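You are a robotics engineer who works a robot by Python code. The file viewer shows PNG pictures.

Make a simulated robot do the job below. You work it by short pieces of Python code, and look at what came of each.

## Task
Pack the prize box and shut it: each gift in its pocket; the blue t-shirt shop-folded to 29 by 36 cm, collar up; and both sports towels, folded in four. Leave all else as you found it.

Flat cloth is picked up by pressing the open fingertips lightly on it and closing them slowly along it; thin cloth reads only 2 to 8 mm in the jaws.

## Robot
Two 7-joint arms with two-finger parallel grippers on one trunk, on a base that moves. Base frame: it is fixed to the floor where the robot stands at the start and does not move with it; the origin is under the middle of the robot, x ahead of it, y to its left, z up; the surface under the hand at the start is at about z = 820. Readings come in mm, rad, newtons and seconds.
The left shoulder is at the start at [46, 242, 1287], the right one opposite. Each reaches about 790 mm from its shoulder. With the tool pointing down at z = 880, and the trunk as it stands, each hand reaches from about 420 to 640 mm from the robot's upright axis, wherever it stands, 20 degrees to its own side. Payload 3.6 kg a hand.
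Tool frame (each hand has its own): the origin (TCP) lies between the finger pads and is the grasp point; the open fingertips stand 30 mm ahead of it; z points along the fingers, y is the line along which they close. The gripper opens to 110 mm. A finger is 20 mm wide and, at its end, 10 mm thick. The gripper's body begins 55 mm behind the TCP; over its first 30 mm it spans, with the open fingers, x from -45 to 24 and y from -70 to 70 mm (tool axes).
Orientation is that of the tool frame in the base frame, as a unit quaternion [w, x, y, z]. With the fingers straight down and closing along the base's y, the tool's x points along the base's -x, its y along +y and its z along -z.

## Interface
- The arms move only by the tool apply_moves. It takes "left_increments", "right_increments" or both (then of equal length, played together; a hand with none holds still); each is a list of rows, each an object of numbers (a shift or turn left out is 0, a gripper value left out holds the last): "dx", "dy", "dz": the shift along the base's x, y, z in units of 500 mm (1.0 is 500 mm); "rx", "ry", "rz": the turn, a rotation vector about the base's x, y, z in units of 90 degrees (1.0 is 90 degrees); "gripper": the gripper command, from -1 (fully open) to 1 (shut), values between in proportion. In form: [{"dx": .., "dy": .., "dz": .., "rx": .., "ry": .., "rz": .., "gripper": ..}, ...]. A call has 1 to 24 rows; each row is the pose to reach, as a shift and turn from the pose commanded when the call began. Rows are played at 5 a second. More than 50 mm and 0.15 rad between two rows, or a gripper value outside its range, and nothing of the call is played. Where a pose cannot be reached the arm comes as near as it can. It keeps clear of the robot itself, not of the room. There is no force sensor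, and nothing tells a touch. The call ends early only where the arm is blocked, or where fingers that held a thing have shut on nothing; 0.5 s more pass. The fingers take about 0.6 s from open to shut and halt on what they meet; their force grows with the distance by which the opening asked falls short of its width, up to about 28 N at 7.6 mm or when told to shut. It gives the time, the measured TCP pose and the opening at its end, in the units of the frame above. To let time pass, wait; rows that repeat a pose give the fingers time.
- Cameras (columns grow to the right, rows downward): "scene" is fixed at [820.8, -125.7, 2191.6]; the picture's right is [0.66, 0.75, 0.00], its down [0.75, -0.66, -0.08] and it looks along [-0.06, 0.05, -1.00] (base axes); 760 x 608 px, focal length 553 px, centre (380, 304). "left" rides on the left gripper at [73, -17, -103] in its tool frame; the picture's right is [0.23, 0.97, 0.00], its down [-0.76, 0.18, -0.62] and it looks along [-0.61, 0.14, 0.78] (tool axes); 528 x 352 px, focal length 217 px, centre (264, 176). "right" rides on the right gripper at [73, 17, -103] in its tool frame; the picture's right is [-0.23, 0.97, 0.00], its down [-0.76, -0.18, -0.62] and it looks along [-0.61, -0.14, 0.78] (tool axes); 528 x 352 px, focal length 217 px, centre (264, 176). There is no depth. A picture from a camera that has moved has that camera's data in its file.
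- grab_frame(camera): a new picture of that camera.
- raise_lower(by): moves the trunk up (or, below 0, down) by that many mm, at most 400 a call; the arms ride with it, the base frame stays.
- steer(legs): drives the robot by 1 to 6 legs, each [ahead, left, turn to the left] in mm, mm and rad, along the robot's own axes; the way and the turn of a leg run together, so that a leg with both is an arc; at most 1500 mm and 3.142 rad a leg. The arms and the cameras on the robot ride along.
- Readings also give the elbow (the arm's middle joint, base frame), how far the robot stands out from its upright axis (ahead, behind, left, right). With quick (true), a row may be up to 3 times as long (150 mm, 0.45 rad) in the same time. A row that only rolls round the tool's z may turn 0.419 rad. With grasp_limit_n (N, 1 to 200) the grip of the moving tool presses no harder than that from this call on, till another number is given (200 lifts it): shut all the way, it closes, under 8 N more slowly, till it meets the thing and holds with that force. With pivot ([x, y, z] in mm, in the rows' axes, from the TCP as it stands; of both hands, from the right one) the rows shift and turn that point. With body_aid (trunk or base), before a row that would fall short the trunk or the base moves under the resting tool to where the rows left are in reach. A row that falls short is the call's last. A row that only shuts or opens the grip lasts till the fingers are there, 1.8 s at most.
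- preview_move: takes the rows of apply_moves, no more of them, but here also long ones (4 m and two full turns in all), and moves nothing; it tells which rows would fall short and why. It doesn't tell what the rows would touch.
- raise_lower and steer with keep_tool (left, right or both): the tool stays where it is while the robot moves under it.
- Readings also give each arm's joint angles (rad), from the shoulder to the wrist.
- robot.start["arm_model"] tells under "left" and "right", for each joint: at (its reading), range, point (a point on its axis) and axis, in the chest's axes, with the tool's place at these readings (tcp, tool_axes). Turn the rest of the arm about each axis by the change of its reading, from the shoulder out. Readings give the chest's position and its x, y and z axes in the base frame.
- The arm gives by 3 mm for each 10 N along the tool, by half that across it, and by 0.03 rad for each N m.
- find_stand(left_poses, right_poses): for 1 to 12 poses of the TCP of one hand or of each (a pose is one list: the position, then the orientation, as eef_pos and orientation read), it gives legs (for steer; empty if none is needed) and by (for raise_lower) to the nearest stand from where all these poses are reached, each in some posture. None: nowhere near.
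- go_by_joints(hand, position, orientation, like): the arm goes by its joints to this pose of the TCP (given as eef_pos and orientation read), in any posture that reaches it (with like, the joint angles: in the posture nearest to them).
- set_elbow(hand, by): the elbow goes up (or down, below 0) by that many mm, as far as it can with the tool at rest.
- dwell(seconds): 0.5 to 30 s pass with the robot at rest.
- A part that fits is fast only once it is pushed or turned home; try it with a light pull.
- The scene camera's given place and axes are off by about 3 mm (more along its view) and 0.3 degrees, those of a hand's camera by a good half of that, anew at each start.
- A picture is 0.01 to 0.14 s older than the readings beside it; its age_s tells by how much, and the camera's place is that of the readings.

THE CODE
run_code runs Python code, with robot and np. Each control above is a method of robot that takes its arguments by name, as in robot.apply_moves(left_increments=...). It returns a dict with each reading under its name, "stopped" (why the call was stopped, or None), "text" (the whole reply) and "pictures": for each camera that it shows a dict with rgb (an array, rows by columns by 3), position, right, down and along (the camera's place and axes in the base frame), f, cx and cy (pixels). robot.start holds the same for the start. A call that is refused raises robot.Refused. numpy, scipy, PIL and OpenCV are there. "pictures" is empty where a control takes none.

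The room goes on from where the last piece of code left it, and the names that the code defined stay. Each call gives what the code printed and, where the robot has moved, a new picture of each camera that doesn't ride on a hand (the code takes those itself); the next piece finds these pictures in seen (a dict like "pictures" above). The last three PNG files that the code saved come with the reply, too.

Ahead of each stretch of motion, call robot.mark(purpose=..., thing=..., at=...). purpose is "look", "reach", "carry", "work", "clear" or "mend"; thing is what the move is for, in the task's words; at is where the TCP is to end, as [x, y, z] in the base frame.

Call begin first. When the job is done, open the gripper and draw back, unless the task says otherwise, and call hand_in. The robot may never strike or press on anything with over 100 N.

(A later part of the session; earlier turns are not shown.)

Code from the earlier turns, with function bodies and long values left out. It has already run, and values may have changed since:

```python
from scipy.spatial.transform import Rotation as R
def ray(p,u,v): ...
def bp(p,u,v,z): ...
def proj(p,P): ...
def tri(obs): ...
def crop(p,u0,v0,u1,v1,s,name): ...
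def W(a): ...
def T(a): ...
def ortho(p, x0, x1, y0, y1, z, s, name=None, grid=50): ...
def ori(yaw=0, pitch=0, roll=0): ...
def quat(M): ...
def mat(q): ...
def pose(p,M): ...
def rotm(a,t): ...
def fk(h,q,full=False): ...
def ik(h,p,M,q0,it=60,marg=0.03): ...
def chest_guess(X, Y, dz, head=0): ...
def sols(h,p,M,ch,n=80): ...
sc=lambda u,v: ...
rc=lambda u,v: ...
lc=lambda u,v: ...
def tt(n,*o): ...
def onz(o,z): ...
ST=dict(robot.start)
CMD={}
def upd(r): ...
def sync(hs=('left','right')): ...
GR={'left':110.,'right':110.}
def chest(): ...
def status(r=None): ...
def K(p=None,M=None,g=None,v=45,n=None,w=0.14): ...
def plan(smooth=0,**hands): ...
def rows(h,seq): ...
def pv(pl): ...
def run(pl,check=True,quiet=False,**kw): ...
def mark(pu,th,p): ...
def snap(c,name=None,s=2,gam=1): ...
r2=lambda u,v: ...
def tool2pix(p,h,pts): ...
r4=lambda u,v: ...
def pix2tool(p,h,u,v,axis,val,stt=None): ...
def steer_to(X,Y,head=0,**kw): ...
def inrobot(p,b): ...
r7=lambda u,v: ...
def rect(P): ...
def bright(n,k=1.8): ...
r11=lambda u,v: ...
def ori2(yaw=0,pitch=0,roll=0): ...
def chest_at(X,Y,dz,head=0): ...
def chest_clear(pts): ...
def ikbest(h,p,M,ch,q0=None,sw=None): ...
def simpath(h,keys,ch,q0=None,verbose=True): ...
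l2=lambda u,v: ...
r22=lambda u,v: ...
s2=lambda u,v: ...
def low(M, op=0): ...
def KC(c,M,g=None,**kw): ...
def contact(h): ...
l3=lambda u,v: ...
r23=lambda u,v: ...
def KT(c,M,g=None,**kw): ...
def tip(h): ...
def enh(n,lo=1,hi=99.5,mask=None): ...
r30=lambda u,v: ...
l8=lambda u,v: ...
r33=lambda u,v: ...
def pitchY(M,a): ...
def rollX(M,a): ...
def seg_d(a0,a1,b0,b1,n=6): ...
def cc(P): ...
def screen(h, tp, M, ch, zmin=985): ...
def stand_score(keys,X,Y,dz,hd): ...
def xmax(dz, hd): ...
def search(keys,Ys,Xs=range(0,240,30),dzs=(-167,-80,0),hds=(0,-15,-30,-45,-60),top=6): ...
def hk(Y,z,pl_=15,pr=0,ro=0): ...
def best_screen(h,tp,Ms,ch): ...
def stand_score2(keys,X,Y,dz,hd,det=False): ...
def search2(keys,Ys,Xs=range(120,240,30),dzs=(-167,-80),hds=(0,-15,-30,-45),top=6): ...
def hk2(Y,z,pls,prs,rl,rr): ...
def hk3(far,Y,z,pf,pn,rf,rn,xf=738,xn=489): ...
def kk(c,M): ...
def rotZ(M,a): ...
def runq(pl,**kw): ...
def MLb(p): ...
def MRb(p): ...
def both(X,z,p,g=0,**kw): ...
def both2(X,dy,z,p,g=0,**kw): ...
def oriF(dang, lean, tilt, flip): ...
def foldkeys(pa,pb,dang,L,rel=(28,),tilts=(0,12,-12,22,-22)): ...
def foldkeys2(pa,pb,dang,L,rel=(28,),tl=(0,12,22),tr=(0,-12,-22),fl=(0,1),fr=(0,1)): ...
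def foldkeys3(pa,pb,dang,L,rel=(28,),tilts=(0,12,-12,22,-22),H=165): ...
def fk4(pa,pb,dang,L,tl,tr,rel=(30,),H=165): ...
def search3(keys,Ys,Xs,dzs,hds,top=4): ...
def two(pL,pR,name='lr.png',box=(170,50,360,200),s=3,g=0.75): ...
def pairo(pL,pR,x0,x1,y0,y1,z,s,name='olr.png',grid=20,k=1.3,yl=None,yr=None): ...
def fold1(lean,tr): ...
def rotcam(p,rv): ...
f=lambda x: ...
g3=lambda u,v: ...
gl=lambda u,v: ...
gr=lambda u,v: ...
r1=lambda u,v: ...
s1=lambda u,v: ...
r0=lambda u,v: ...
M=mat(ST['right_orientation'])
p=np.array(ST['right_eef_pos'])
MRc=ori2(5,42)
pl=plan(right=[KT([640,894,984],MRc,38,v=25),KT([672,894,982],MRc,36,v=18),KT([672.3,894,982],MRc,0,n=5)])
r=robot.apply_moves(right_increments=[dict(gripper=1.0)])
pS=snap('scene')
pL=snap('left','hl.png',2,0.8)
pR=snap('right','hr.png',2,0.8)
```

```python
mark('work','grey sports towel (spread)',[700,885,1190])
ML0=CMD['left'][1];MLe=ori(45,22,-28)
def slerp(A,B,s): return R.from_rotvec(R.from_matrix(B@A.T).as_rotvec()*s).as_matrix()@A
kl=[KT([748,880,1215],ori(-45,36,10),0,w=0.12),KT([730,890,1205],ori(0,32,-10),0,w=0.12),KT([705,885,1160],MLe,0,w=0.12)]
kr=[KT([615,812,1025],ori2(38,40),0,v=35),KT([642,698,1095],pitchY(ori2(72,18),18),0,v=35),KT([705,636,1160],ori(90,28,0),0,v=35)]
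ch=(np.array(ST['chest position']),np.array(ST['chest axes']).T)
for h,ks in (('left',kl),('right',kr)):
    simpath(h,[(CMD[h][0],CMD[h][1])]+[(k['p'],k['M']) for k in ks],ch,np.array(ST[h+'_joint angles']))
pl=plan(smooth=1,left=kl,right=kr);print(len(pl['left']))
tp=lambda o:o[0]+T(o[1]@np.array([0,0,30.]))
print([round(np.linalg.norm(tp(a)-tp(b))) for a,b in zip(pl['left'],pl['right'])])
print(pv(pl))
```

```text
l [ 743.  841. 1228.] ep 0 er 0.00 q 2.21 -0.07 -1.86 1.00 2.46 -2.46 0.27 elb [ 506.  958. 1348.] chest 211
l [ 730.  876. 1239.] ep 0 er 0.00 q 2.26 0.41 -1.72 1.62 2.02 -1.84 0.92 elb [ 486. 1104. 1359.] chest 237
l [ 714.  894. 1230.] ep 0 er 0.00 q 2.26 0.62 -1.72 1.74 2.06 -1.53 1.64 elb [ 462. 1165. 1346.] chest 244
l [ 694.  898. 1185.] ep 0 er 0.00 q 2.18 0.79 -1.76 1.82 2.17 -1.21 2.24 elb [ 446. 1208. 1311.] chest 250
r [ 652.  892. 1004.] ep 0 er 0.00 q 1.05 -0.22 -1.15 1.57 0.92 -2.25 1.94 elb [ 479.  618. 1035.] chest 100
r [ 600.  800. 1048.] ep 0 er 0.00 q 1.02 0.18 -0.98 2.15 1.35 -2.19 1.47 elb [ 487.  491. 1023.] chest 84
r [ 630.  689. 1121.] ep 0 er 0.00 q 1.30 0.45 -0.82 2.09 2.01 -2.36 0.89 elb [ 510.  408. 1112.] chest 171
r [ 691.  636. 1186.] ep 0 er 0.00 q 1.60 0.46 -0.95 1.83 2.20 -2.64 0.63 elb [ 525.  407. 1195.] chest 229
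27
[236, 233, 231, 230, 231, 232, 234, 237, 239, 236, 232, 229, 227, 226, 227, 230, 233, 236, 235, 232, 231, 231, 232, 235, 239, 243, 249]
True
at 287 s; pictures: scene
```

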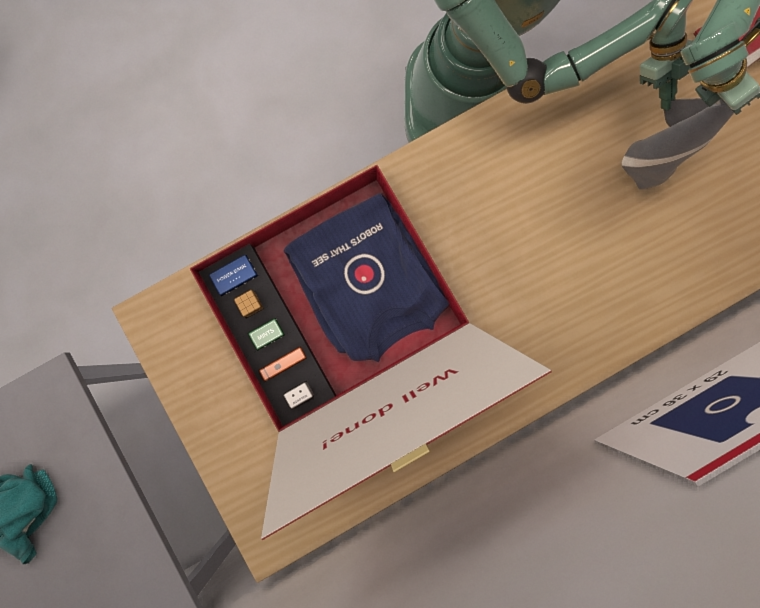

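```python
runq(pl)
pS=snap('scene');crop(pS,520,30,760,250,4,'cs.png'); bright('cs.png',1.4)
pL=snap('left','hl.png',2,0.8); pR=snap('right','hr.png',2,0.8)
```

```text
left T [ 693.5  898.5 1184.5] err [-0.3  0.5 -0.1] rot 0.002 open 3.8 q 2.15 0.80 -1.73 1.83 2.16 -1.23 2.26 elb [ 445. 1209. 1306.]
right T [ 691.2  636.  1185.8] err [ 0.3  0.  -0.7] rot 0.004 open 3.0 q 1.69 0.50 -1.06 1.83 2.13 -2.45 0.53 elb [ 520.  395. 1216.]
t 292.8 base [163.8 761.2] head 0.3 chest [ 213.2  763.6 1207.9] pitch 7.5 [-321.0, 442.0]
at 294 s; pictures: scene, cs.png, hl.png, hr.png
```

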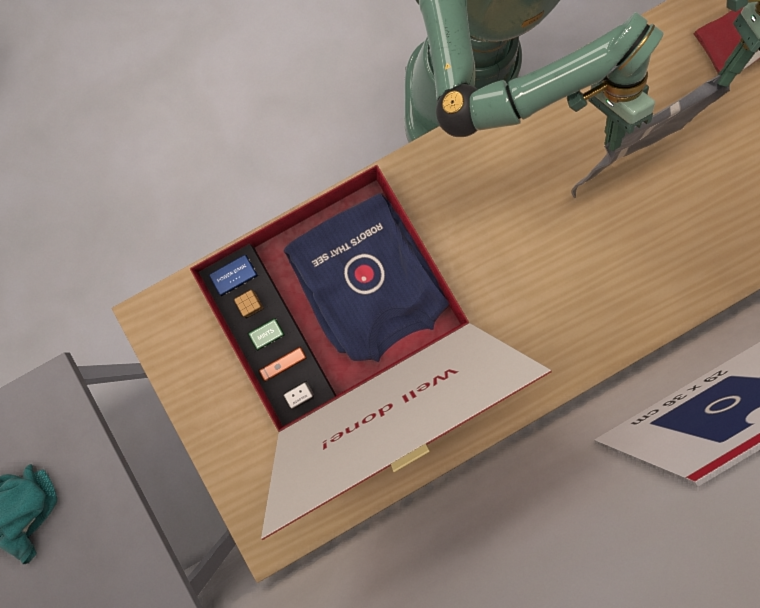

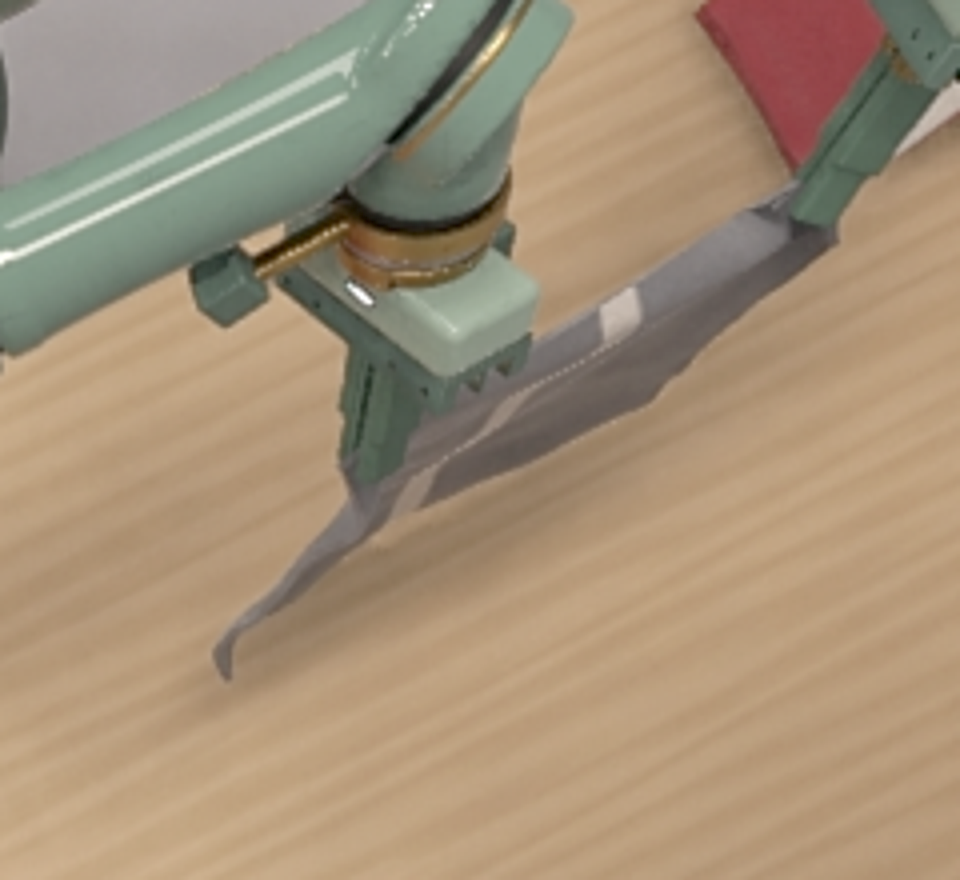

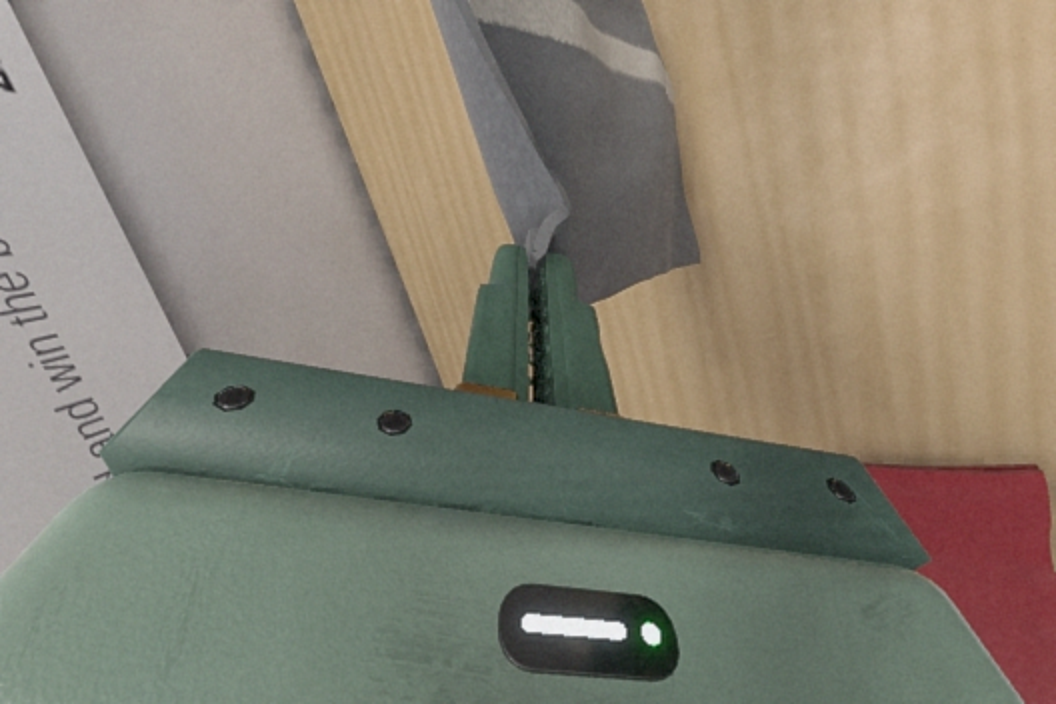

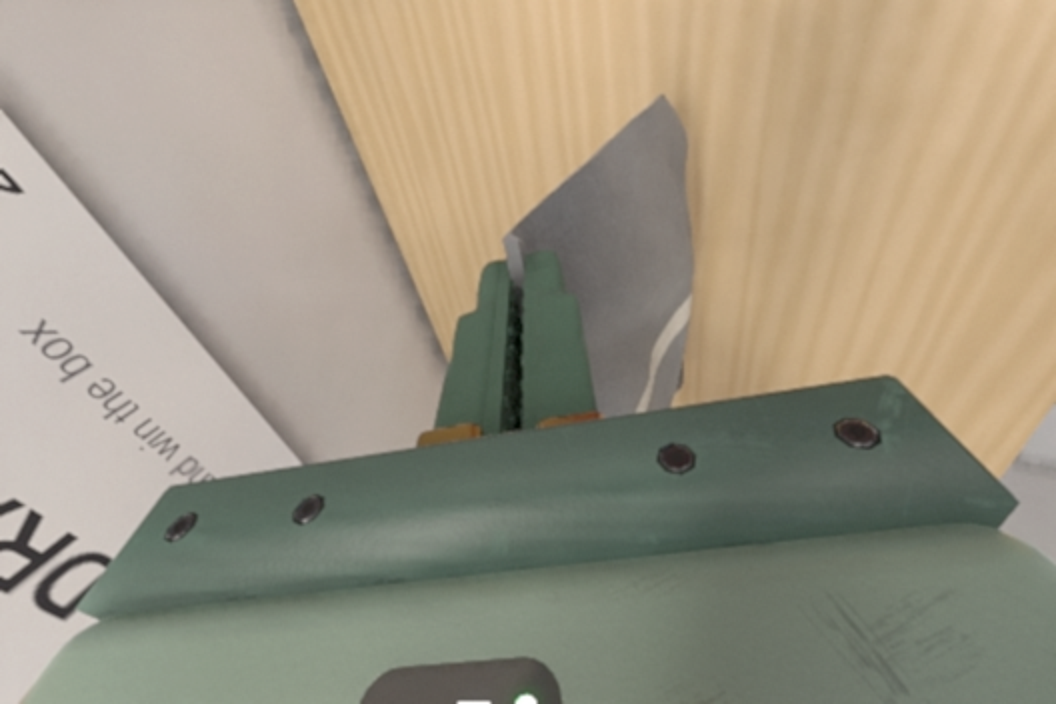

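```python
mark('work','grey sports towel (first fold)',[550,890,865])
def gb(X,z,p,dy=0,**kw): return KT([X,890+dy,z],pitchY(ori(50,0,-28),p),0,**kw),KT([X,630+dy,z],ori(90,p,0),0,**kw)
ks=[gb(528,1116,12,n=10),gb(556,1094,10,v=18),gb(630,1035,10,v=28),gb(715,968,12,v=28)]
kl=[k[0] for k in ks];kr=[k[1] for k in ks]
for h,k_ in (('left',kl),('right',kr)):
    simpath(h,[(CMD[h][0],CMD[h][1])]+[(k['p'],k['M']) for k in k_],ch,np.array(ST[h+'_joint angles']))
pl=plan(smooth=1,left=kl,right=kr);print(len(pl['left']),pv(pl))
```

```text
l [ 694.  898. 1185.] ep 0 er 0.00 q 2.15 0.79 -1.73 1.82 2.16 -1.23 2.26 elb [ 447. 1209. 1307.] chest 249
l [ 522.  904. 1142.] ep 0 er 0.00 q 2.24 1.05 -1.76 2.39 2.24 -1.24 2.48 elb [ 386. 1264. 1293.] chest 104
l [ 551.  904. 1120.] ep 0 er 0.00 q 2.16 1.01 -1.79 2.29 2.21 -1.21 2.40 elb [ 402. 1256. 1284.] chest 131
l [ 625.  904. 1061.] ep 0 er 0.00 q 1.96 0.90 -1.82 2.03 2.09 -1.12 2.19 elb [ 439. 1235. 1254.] chest 196
l [709. 904. 994.] ep 0 er 0.00 q 1.76 0.75 -1.81 1.67 2.06 -1.02 1.92 elb [ 478. 1198. 1214.] chest 275
r [ 691.  636. 1186.] ep 0 er 0.00 q 1.68 0.50 -1.06 1.83 2.13 -2.45 0.53 elb [ 520.  395. 1216.] chest 230
r [ 522.  630. 1145.] ep 0 er 0.00 q 1.86 0.67 -1.24 2.30 2.58 -2.29 0.92 elb [ 491.  351. 1256.] chest 95
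r [ 551.  630. 1124.] ep 0 er 0.00 q 1.75 0.66 -1.24 2.21 2.50 -2.32 0.83 elb [ 497.  353. 1228.] chest 123
r [ 625.  630. 1065.] ep 0 er 0.00 q 1.49 0.60 -1.16 1.99 2.23 -2.36 0.61 elb [ 504.  370. 1160.] chest 193
r [709. 630. 997.] ep 0 er 0.00 q 1.23 0.44 -0.98 1.66 1.82 -2.32 0.24 elb [ 503.  413. 1088.] chest 246
21 True
at 294 s; pictures: scene
```

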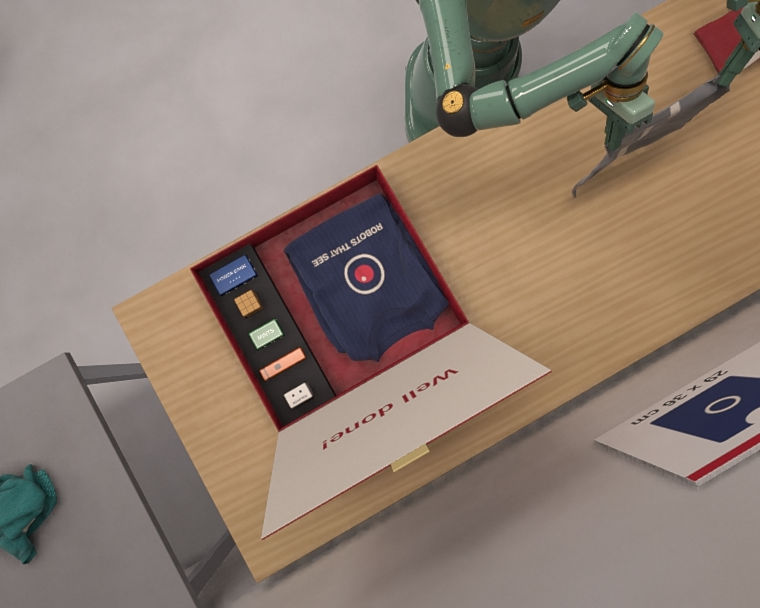

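```python
ks=[gb(505,1116,5,n=10),gb(568,1090,6,v=20),gb(635,1032,9,v=28),gb(712,968,12,v=28)]
kl=[k[0] for k in ks];kr=[k[1] for k in ks]
pl=plan(smooth=1,left=kl,right=kr)
runq(pl)
pS=snap('scene');ortho(pS,440,820,540,980,824,2,'o1.png',20); bright('o1.png',1.3)
pL=snap('left','hl.png',2,0.8); pR=snap('right','hr.png',2,0.8)
```

```text
left T [705.4 903.9 994.2] err [-1.1 -0.2  0.3] rot 0.005 open 3.8 q 1.76 0.76 -1.79 1.69 2.05 -1.03 1.93 elb [ 476. 1201. 1212.]
right T [705.3 631.5 997.5] err [-0.5  1.5  0.2] rot 0.005 open 3.0 q 1.27 0.46 -1.04 1.67 1.84 -2.27 0.24 elb [ 504.  407. 1097.]
t 301.1 base [163.8 761.2] head 0.3 chest [ 213.3  763.4 1207.4] pitch 7.5 [-321.0, 442.0]
at 302 s; pictures: scene, o1.png, hl.png, hr.png
```

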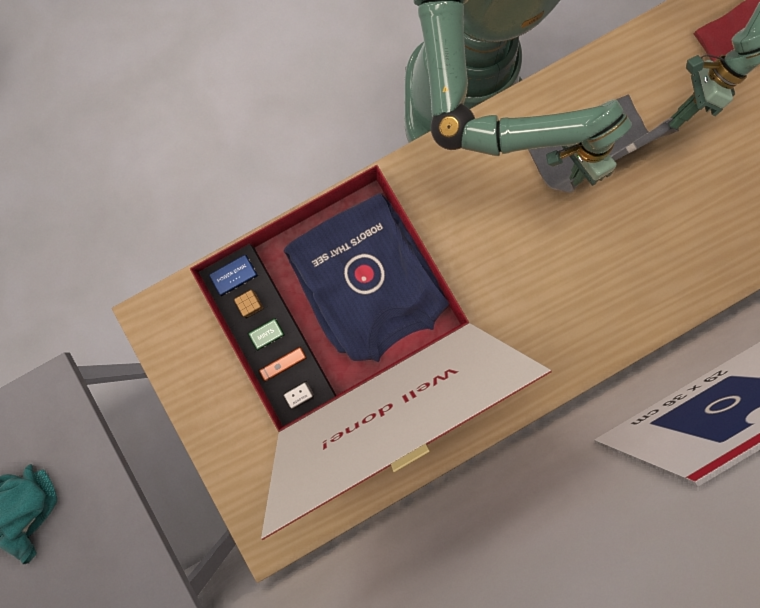

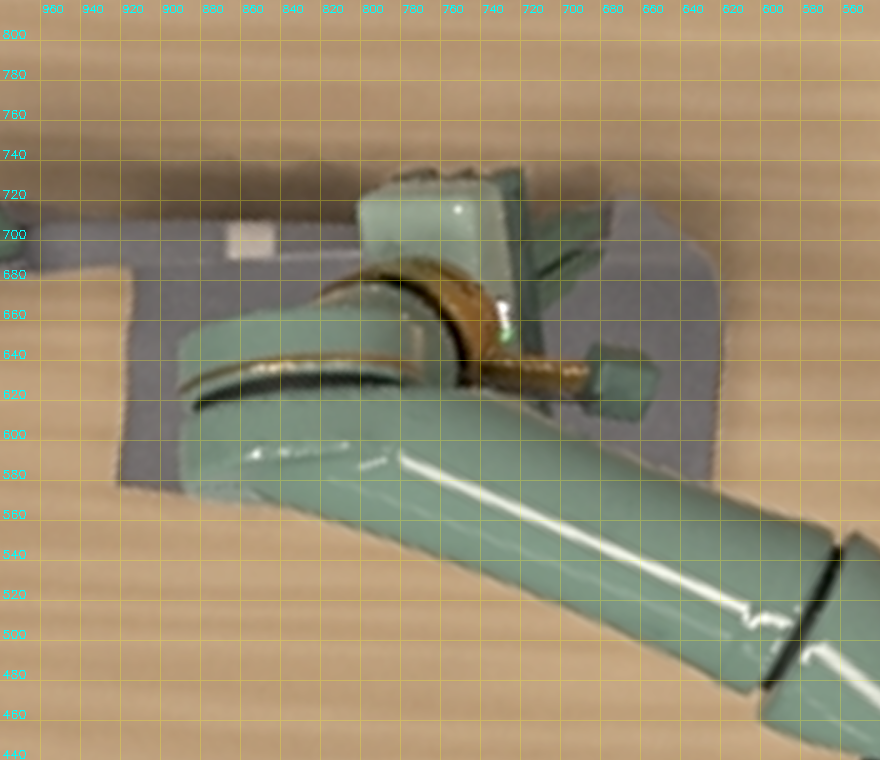

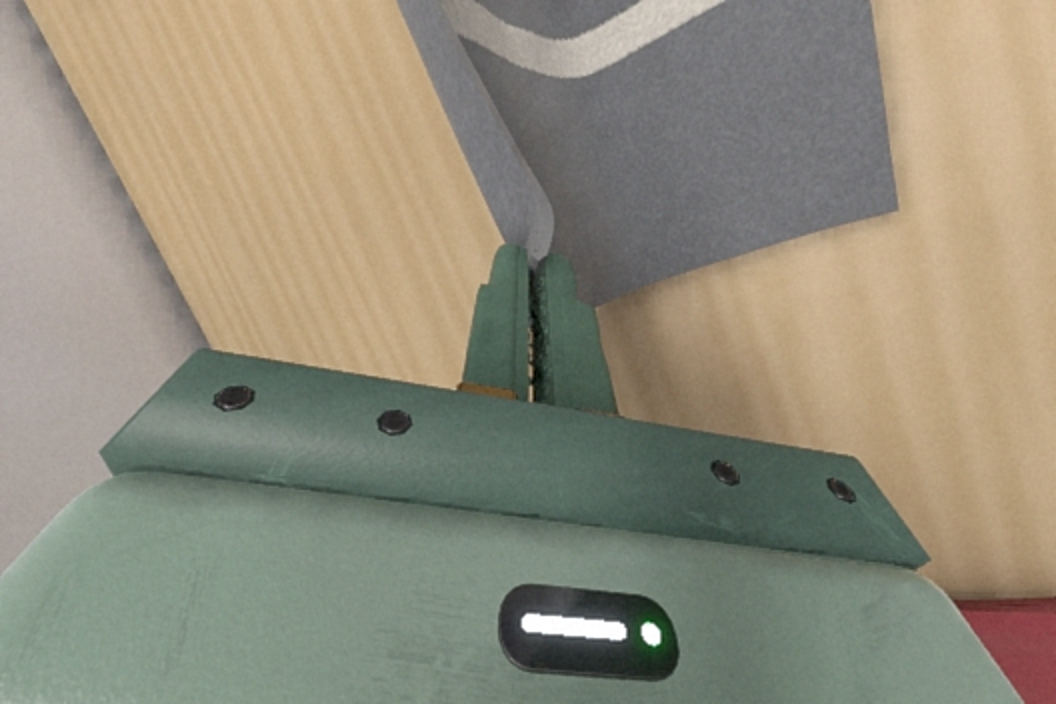

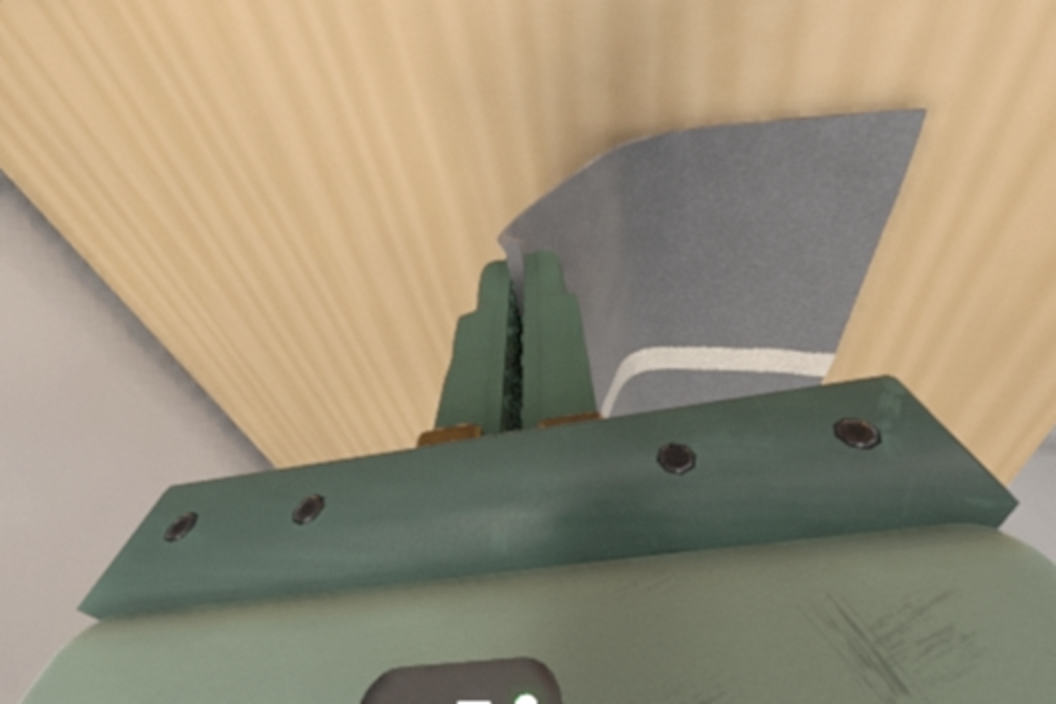

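```python
print('near-left',onz((pL,899/2,210/2),824),'left edge',onz((pL,597/2,305/2),824),'near edge',onz((pL,873/2,2/2),824))
print('near-right',onz((pR,926/2,109/2),826),'right edge',onz((pR,700/2,127/2),826),'near edge',onz((pR,824/2,383/2),826))
print('stripe',onz((pL,690/2,2/2),824),onz((pR,830/2,365/2),826))
two(pL,pR,'lr.png',(225,85,310,210),6,0.7)
```

```text
near-left [574.7 930.4 824. ] left edge [738.4 919.7 824. ] near edge [561.7 835.3 824. ]
near-right [542.6 639.7 826. ] right edge [644.7 629.  826. ] near edge [555.  824.2 826. ]
stripe [629.6 789.2 824. ] [554.2 806.  826. ]
at 302 s; pictures: lr.png
```

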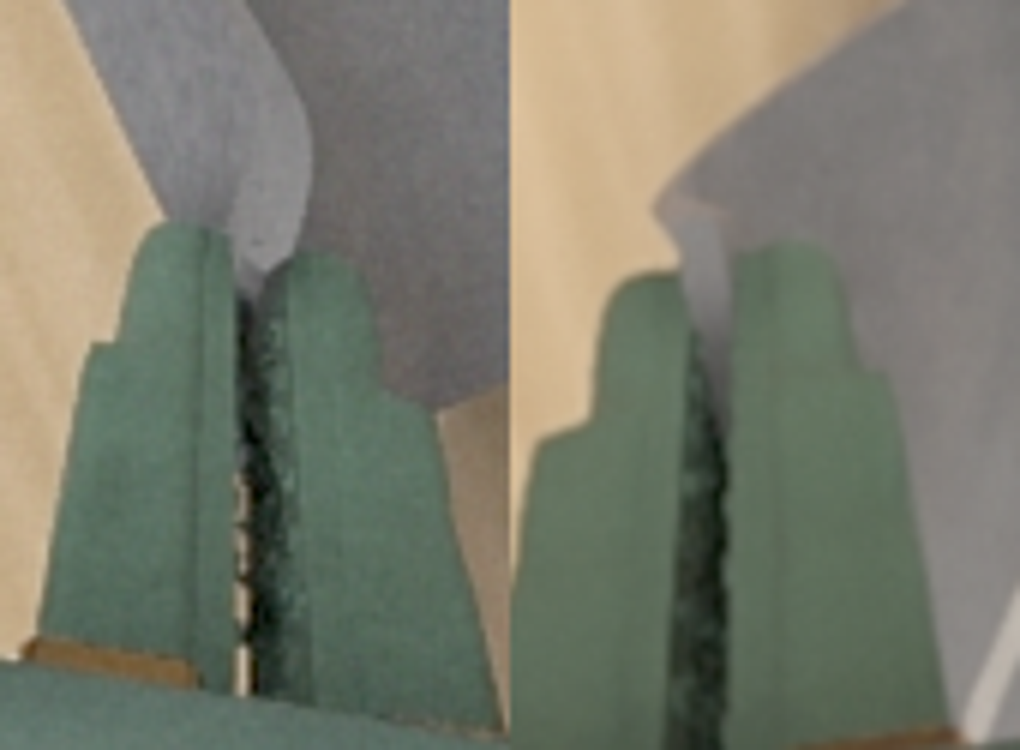

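```python
def gl_(p,pt,**kw): return KT(p,rotZ(pitchY(ori(55,0,-24),pt),-4),0,**kw)
def gr_(p,pt,**kw): return KT(p,rotZ(ori(90,pt,0),-5),0,**kw)
kl=[gl_([690,898,950],16,v=25),gl_([628,907,892],23,v=30),gl_([593,911,840],27,v=22)]
kr=[gr_([662,636,952],16,v=25),gr_([596,643,894],23,v=30),gr_([561,647,840],28,v=22)]
pl=plan(smooth=1,left=kl,right=kr)
runq(pl)
pS=snap('scene');ortho(pS,480,760,580,980,828,2.5,'o1.png',20); bright('o1.png',1.3)
pL=snap('left','hl.png',2,0.8); pR=snap('right','hr.png',2,0.8)
```

```text
left T [580.2 922.8 866.1] err [-1.2 -1.3  1.7] rot 0.013 open 3.8 q 1.40 0.99 -1.90 2.17 0.87 -0.77 2.53 elb [ 410. 1253. 1138.]
right T [546.3 649.  867.4] err [-0.7  0.8  0.9] rot 0.005 open 3.0 q 0.83 0.59 -1.34 2.25 1.10 -2.17 0.68 elb [ 417.  371. 1000.]
t 304.2 base [163.8 761.2] head 0.3 chest [ 212.9  763.5 1207.5] pitch 7.5 [-321.0, 442.0]
at 304 s; pictures: scene, o1.png, hl.png, hr.png
```

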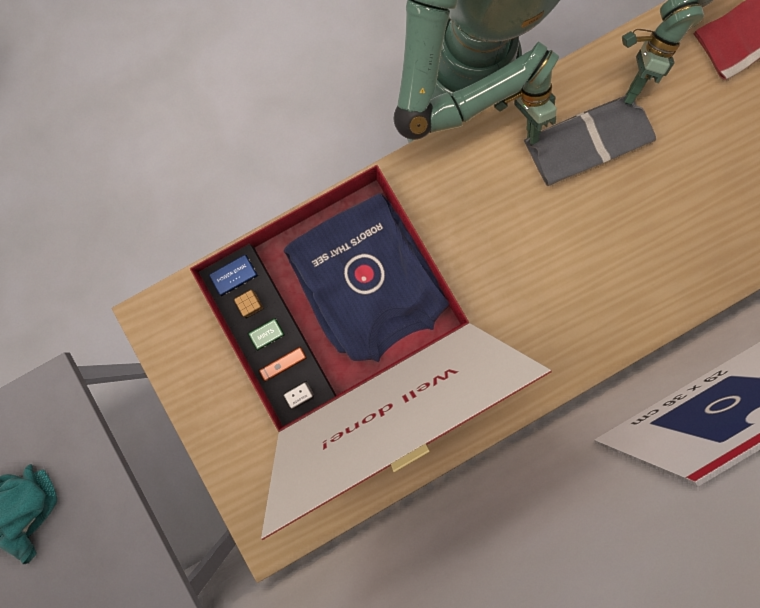

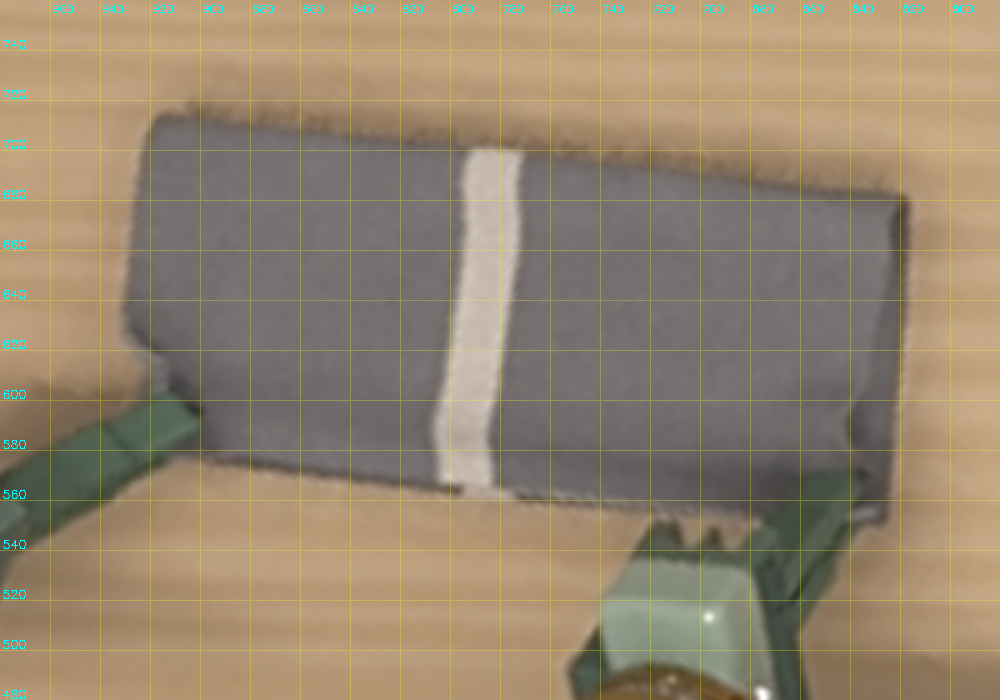

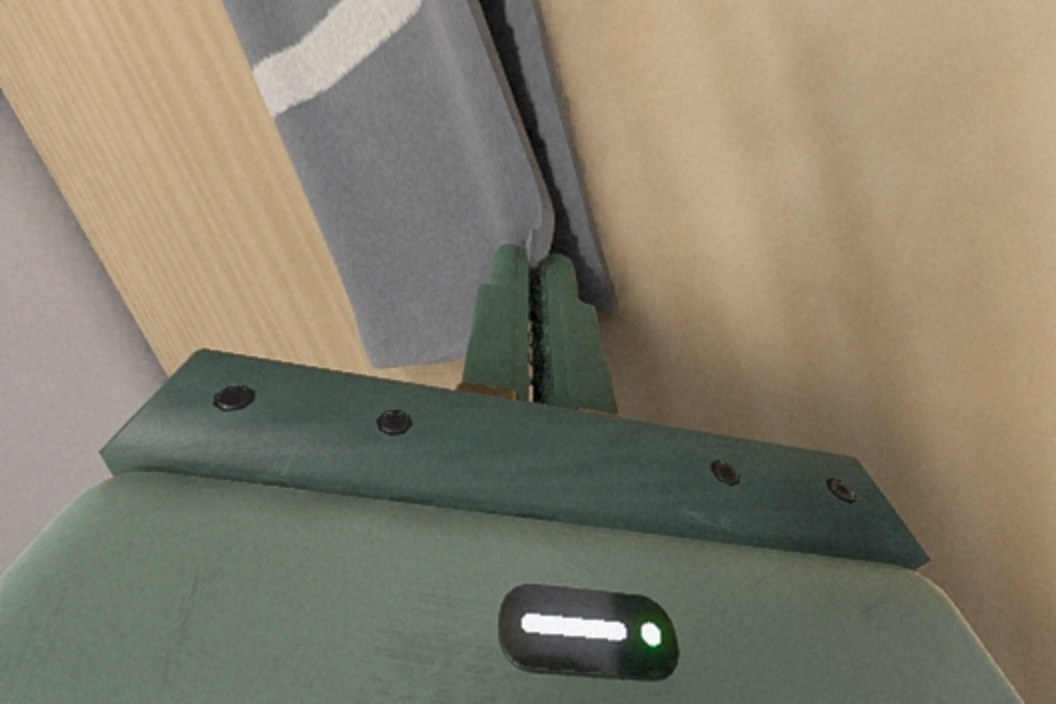

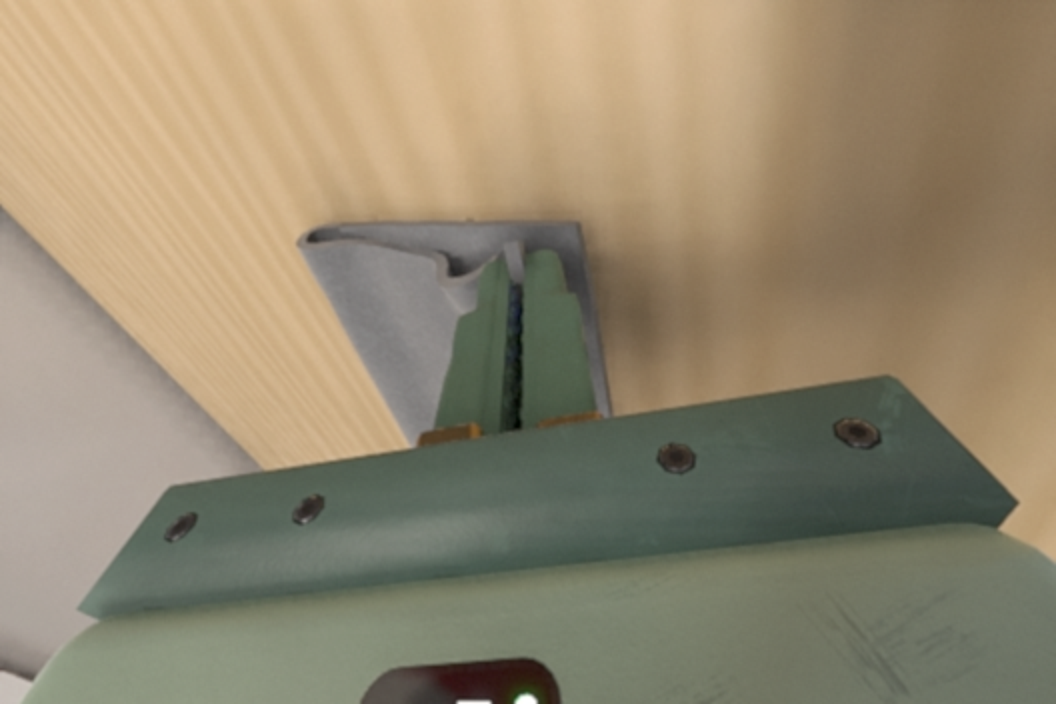

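```python
run(plan(left=[gl_([587,904,840],27,n=2)],right=[gr_([553,640,840],28,n=2)]),quiet=True)
mark('clear','grey sports towel',[570,900,930])
def g2(k,g): k['g']=g;return k
kl=[g2(gl_([580,906,843],26,n=2),14),g2(gl_([570,912,852],24,n=1),16),KT([575,915,905],ori(35,14,-14),30,v=35)]
kr=[g2(gr_([546,640,842],27,n=2),14),g2(gr_([537,640,851],24,n=1),16),KT([545,635,905],ori(80,14,0),30,v=35)]
runq(plan(left=kl,right=kr))
pS=snap('scene');ortho(pS,480,760,580,980,828,2.5,'o1.png',20); bright('o1.png',1.3)
pL=snap('left','hl.png',2,0.8); pR=snap('right','hr.png',2,0.8)
```

```text
left T [567.1 921.3 933.8] err [-0.6 -0.8  0.6] rot 0.002 open 30.0 q 1.75 0.89 -1.98 2.27 1.43 -1.18 2.47 elb [ 448. 1232. 1204.]
right T [537.4 635.1 934.6] err [-0.3  0.1  0.5] rot 0.005 open 30.0 q 1.03 0.64 -1.20 2.32 1.74 -2.34 0.92 elb [ 449.  358. 1047.]
t 307.2 base [163.8 761.2] head 0.3 chest [ 212.9  763.3 1207.8] pitch 7.5 [-321.0, 442.0]
at 307 s; pictures: scene, o1.png, hl.png, hr.png
```

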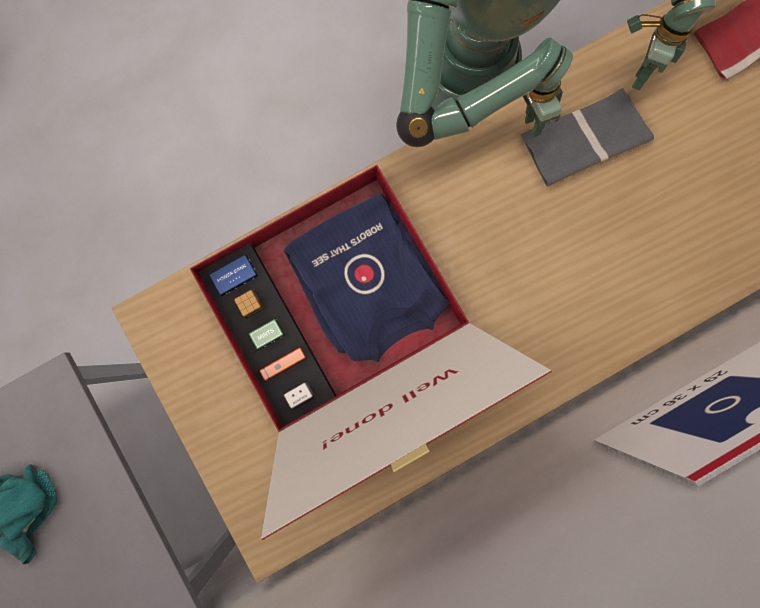

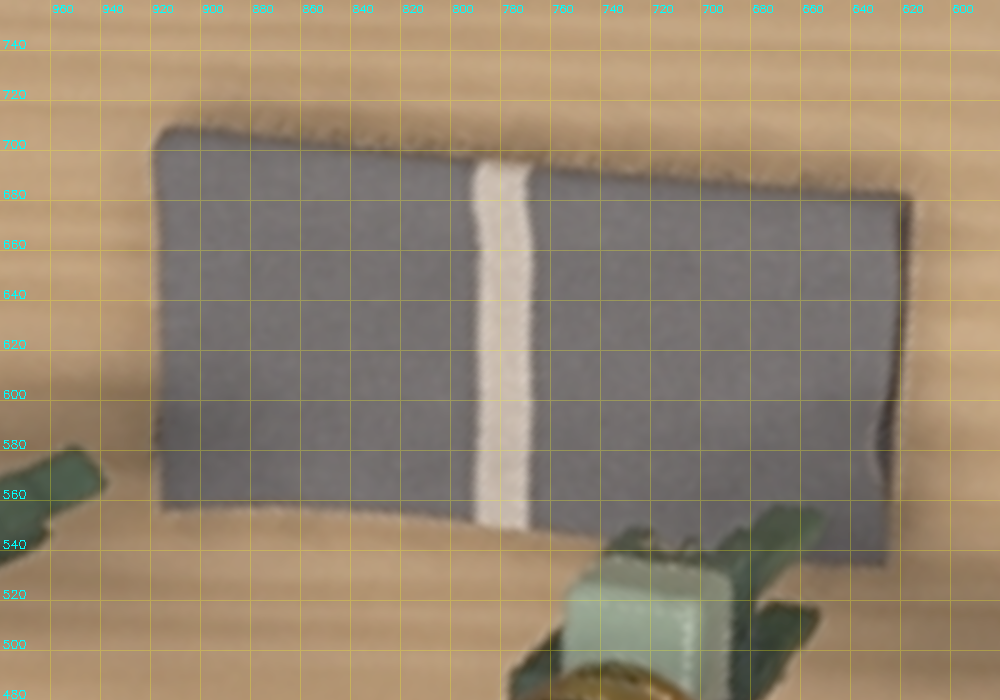

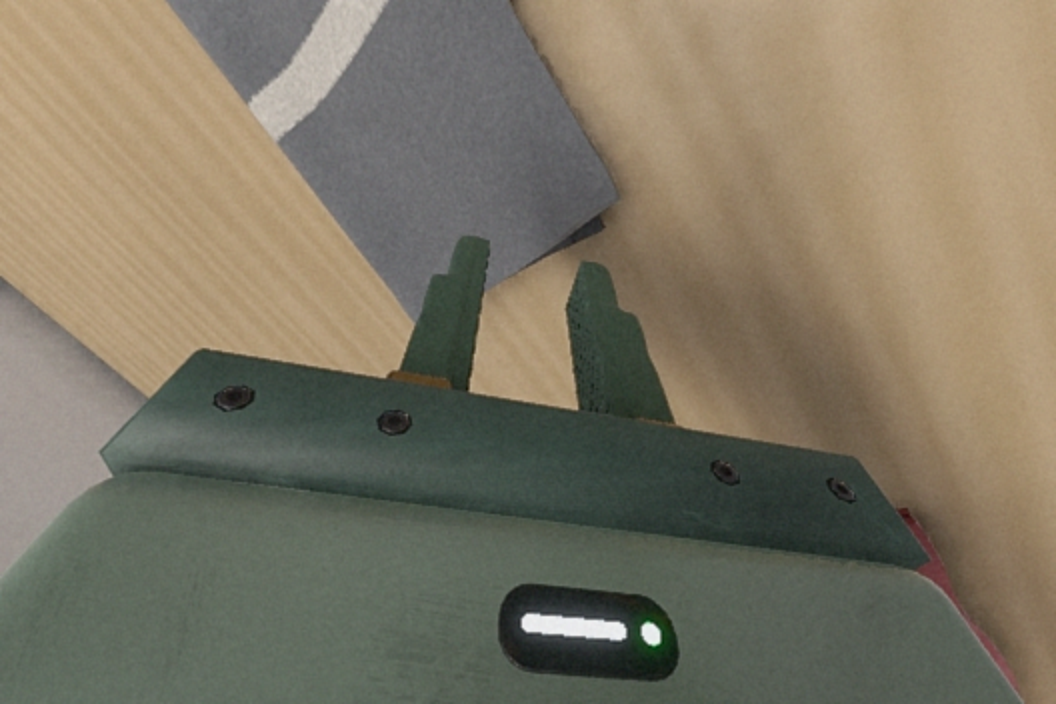

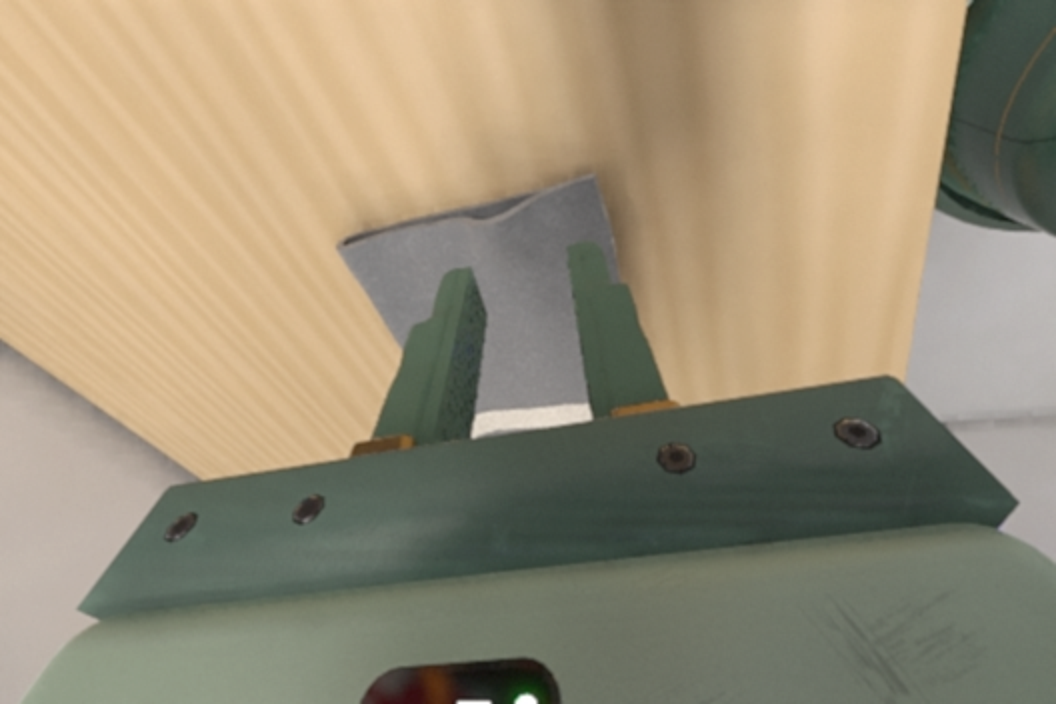

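```python
mark('reach','grey sports towel (end of the strip)',[615,645,855])
MLs=ori2(-5,4,6)
kl=[KT([600,780,925],ori2(15,9,-3),32),KT([614,650,885],MLs,32)]
kr=[KT([520,540,950],ori(125,8,0),34),KT([510,450,960],ori(170,5,0),36)]
ch=(np.array(ST['chest position']),np.array(ST['chest axes']).T)
for h,k_ in (('left',kl),('right',kr)):
    simpath(h,[(CMD[h][0],CMD[h][1])]+[(k['p'],k['M']) for k in k_],ch,np.array(ST[h+'_joint angles']))
runq(plan(smooth=1,left=kl,right=kr))
pL=snap('left','hl.png',2,0.8)
ortho(pL,520,720,580,720,825,5,'o1.png',10); bright('o1.png',1.4)
```

```text
l [568. 922. 933.] ep 0 er 0.00 q 1.75 0.88 -1.98 2.27 1.43 -1.18 2.47 elb [ 448. 1231. 1204.] chest 144
l [595. 780. 955.] ep 0 er 0.00 q 1.85 0.23 -1.94 1.86 1.86 -1.43 2.32 elb [ 538. 1053. 1242.] chest 134
l [612. 647. 915.] ep 0 er 0.00 q 1.67 -0.27 -1.90 1.15 2.06 -1.62 1.83 elb [ 524.  896. 1187.] chest 148
r [538. 635. 934.] ep 0 er 0.00 q 1.02 0.64 -1.20 2.32 1.73 -2.33 0.91 elb [ 448.  358. 1047.] chest 96
r [516. 540. 980.] ep 0 er 0.00 q 0.98 0.97 -0.93 2.45 2.04 -2.32 -0.05 elb [ 393.  279. 1089.] chest 138
r [507. 450. 990.] ep 0 er 0.00 q 0.62 1.24 -0.48 2.42 2.09 -2.19 -1.23 elb [ 312.  232. 1117.] chest 198
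left T [611.7 646.1 914.6] err [ 0.  -1.  -0.2] rot 0.007 open 32.9 q 1.66 -0.27 -1.89 1.15 2.06 -1.63 1.83 elb [ 523.  896. 1185.]
right T [507.  450.  990.3] err [-0.4 -0.   0.4] rot 0.002 open 35.9 q 0.60 1.24 -0.46 2.42 2.10 -2.20 -1.23 elb [ 310.  232. 1116.]
t 310.3 base [163.8 761.2] head 0.3 chest [ 212.8  763.5 1208.2] pitch 7.4 [-321.0, 442.0]
at 310 s; pictures: scene, hl.png, o1.png
```

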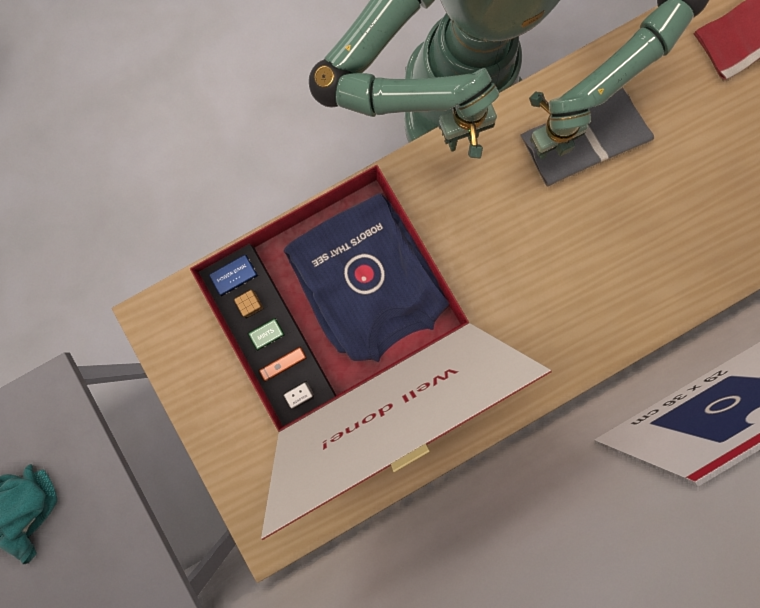

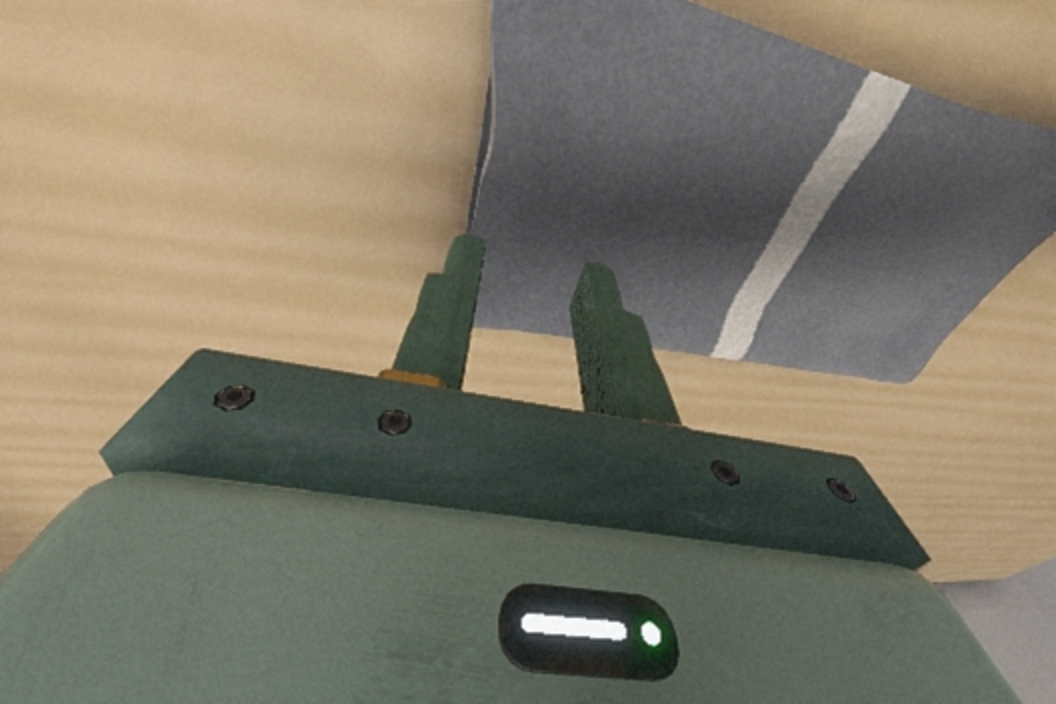

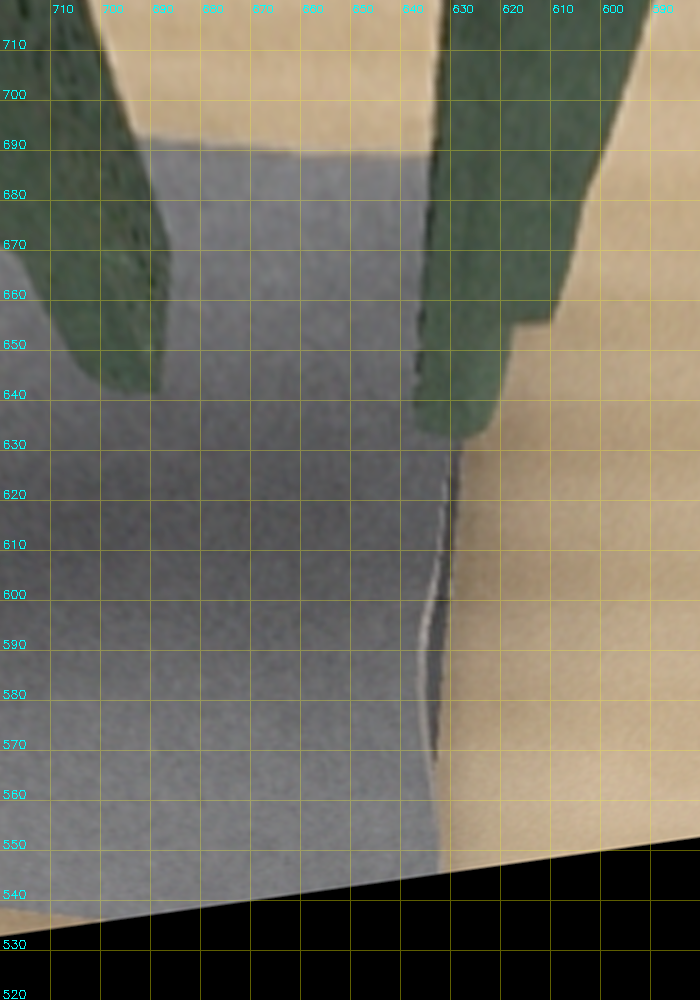

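```python
status()
pL=snap('left','l.png',2)
pS=snap('scene','s.png',1)
```

```text
left T [611.7 646.1 914.6] err [ 0.  -1.  -0.2] rot 0.007 open 32.9 q 1.66 -0.27 -1.89 1.15 2.06 -1.63 1.83 elb [ 523.  896. 1185.]
right T [507.  450.  990.3] err [-0.4 -0.   0.4] rot 0.002 open 35.9 q 0.60 1.24 -0.46 2.42 2.10 -2.20 -1.23 elb [ 310.  232. 1116.]
t 310.3 base [163.8 761.2] head 0.3 chest [ 212.8  763.5 1208.2] pitch 7.4 [-321.0, 442.0]
at 310 s; pictures: l.png, s.png
```

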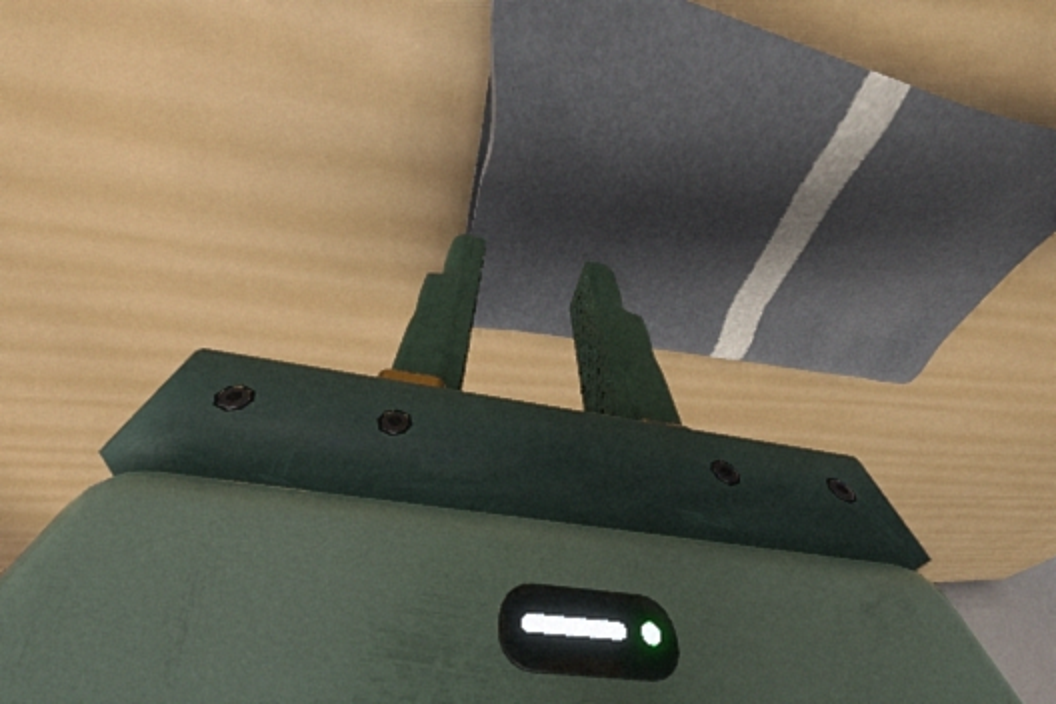

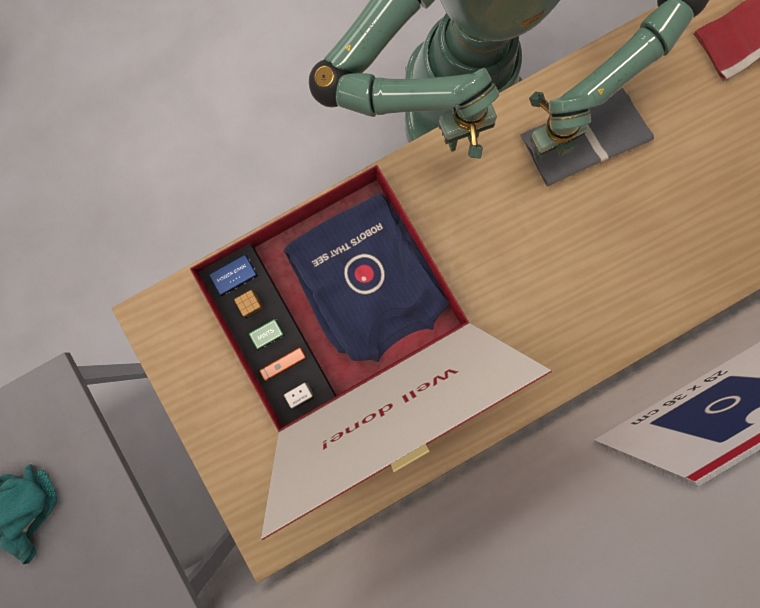

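```python
ortho(pL,500,740,580,760,824,4,'o.png',20)
print(tip('left'),contact('left'),GR)
```

```text
[613.8 648.9 884.8] [607.5 649.5 884.4] {'left': 32.0, 'right': 36.0}
at 310 s; pictures: o.png
```

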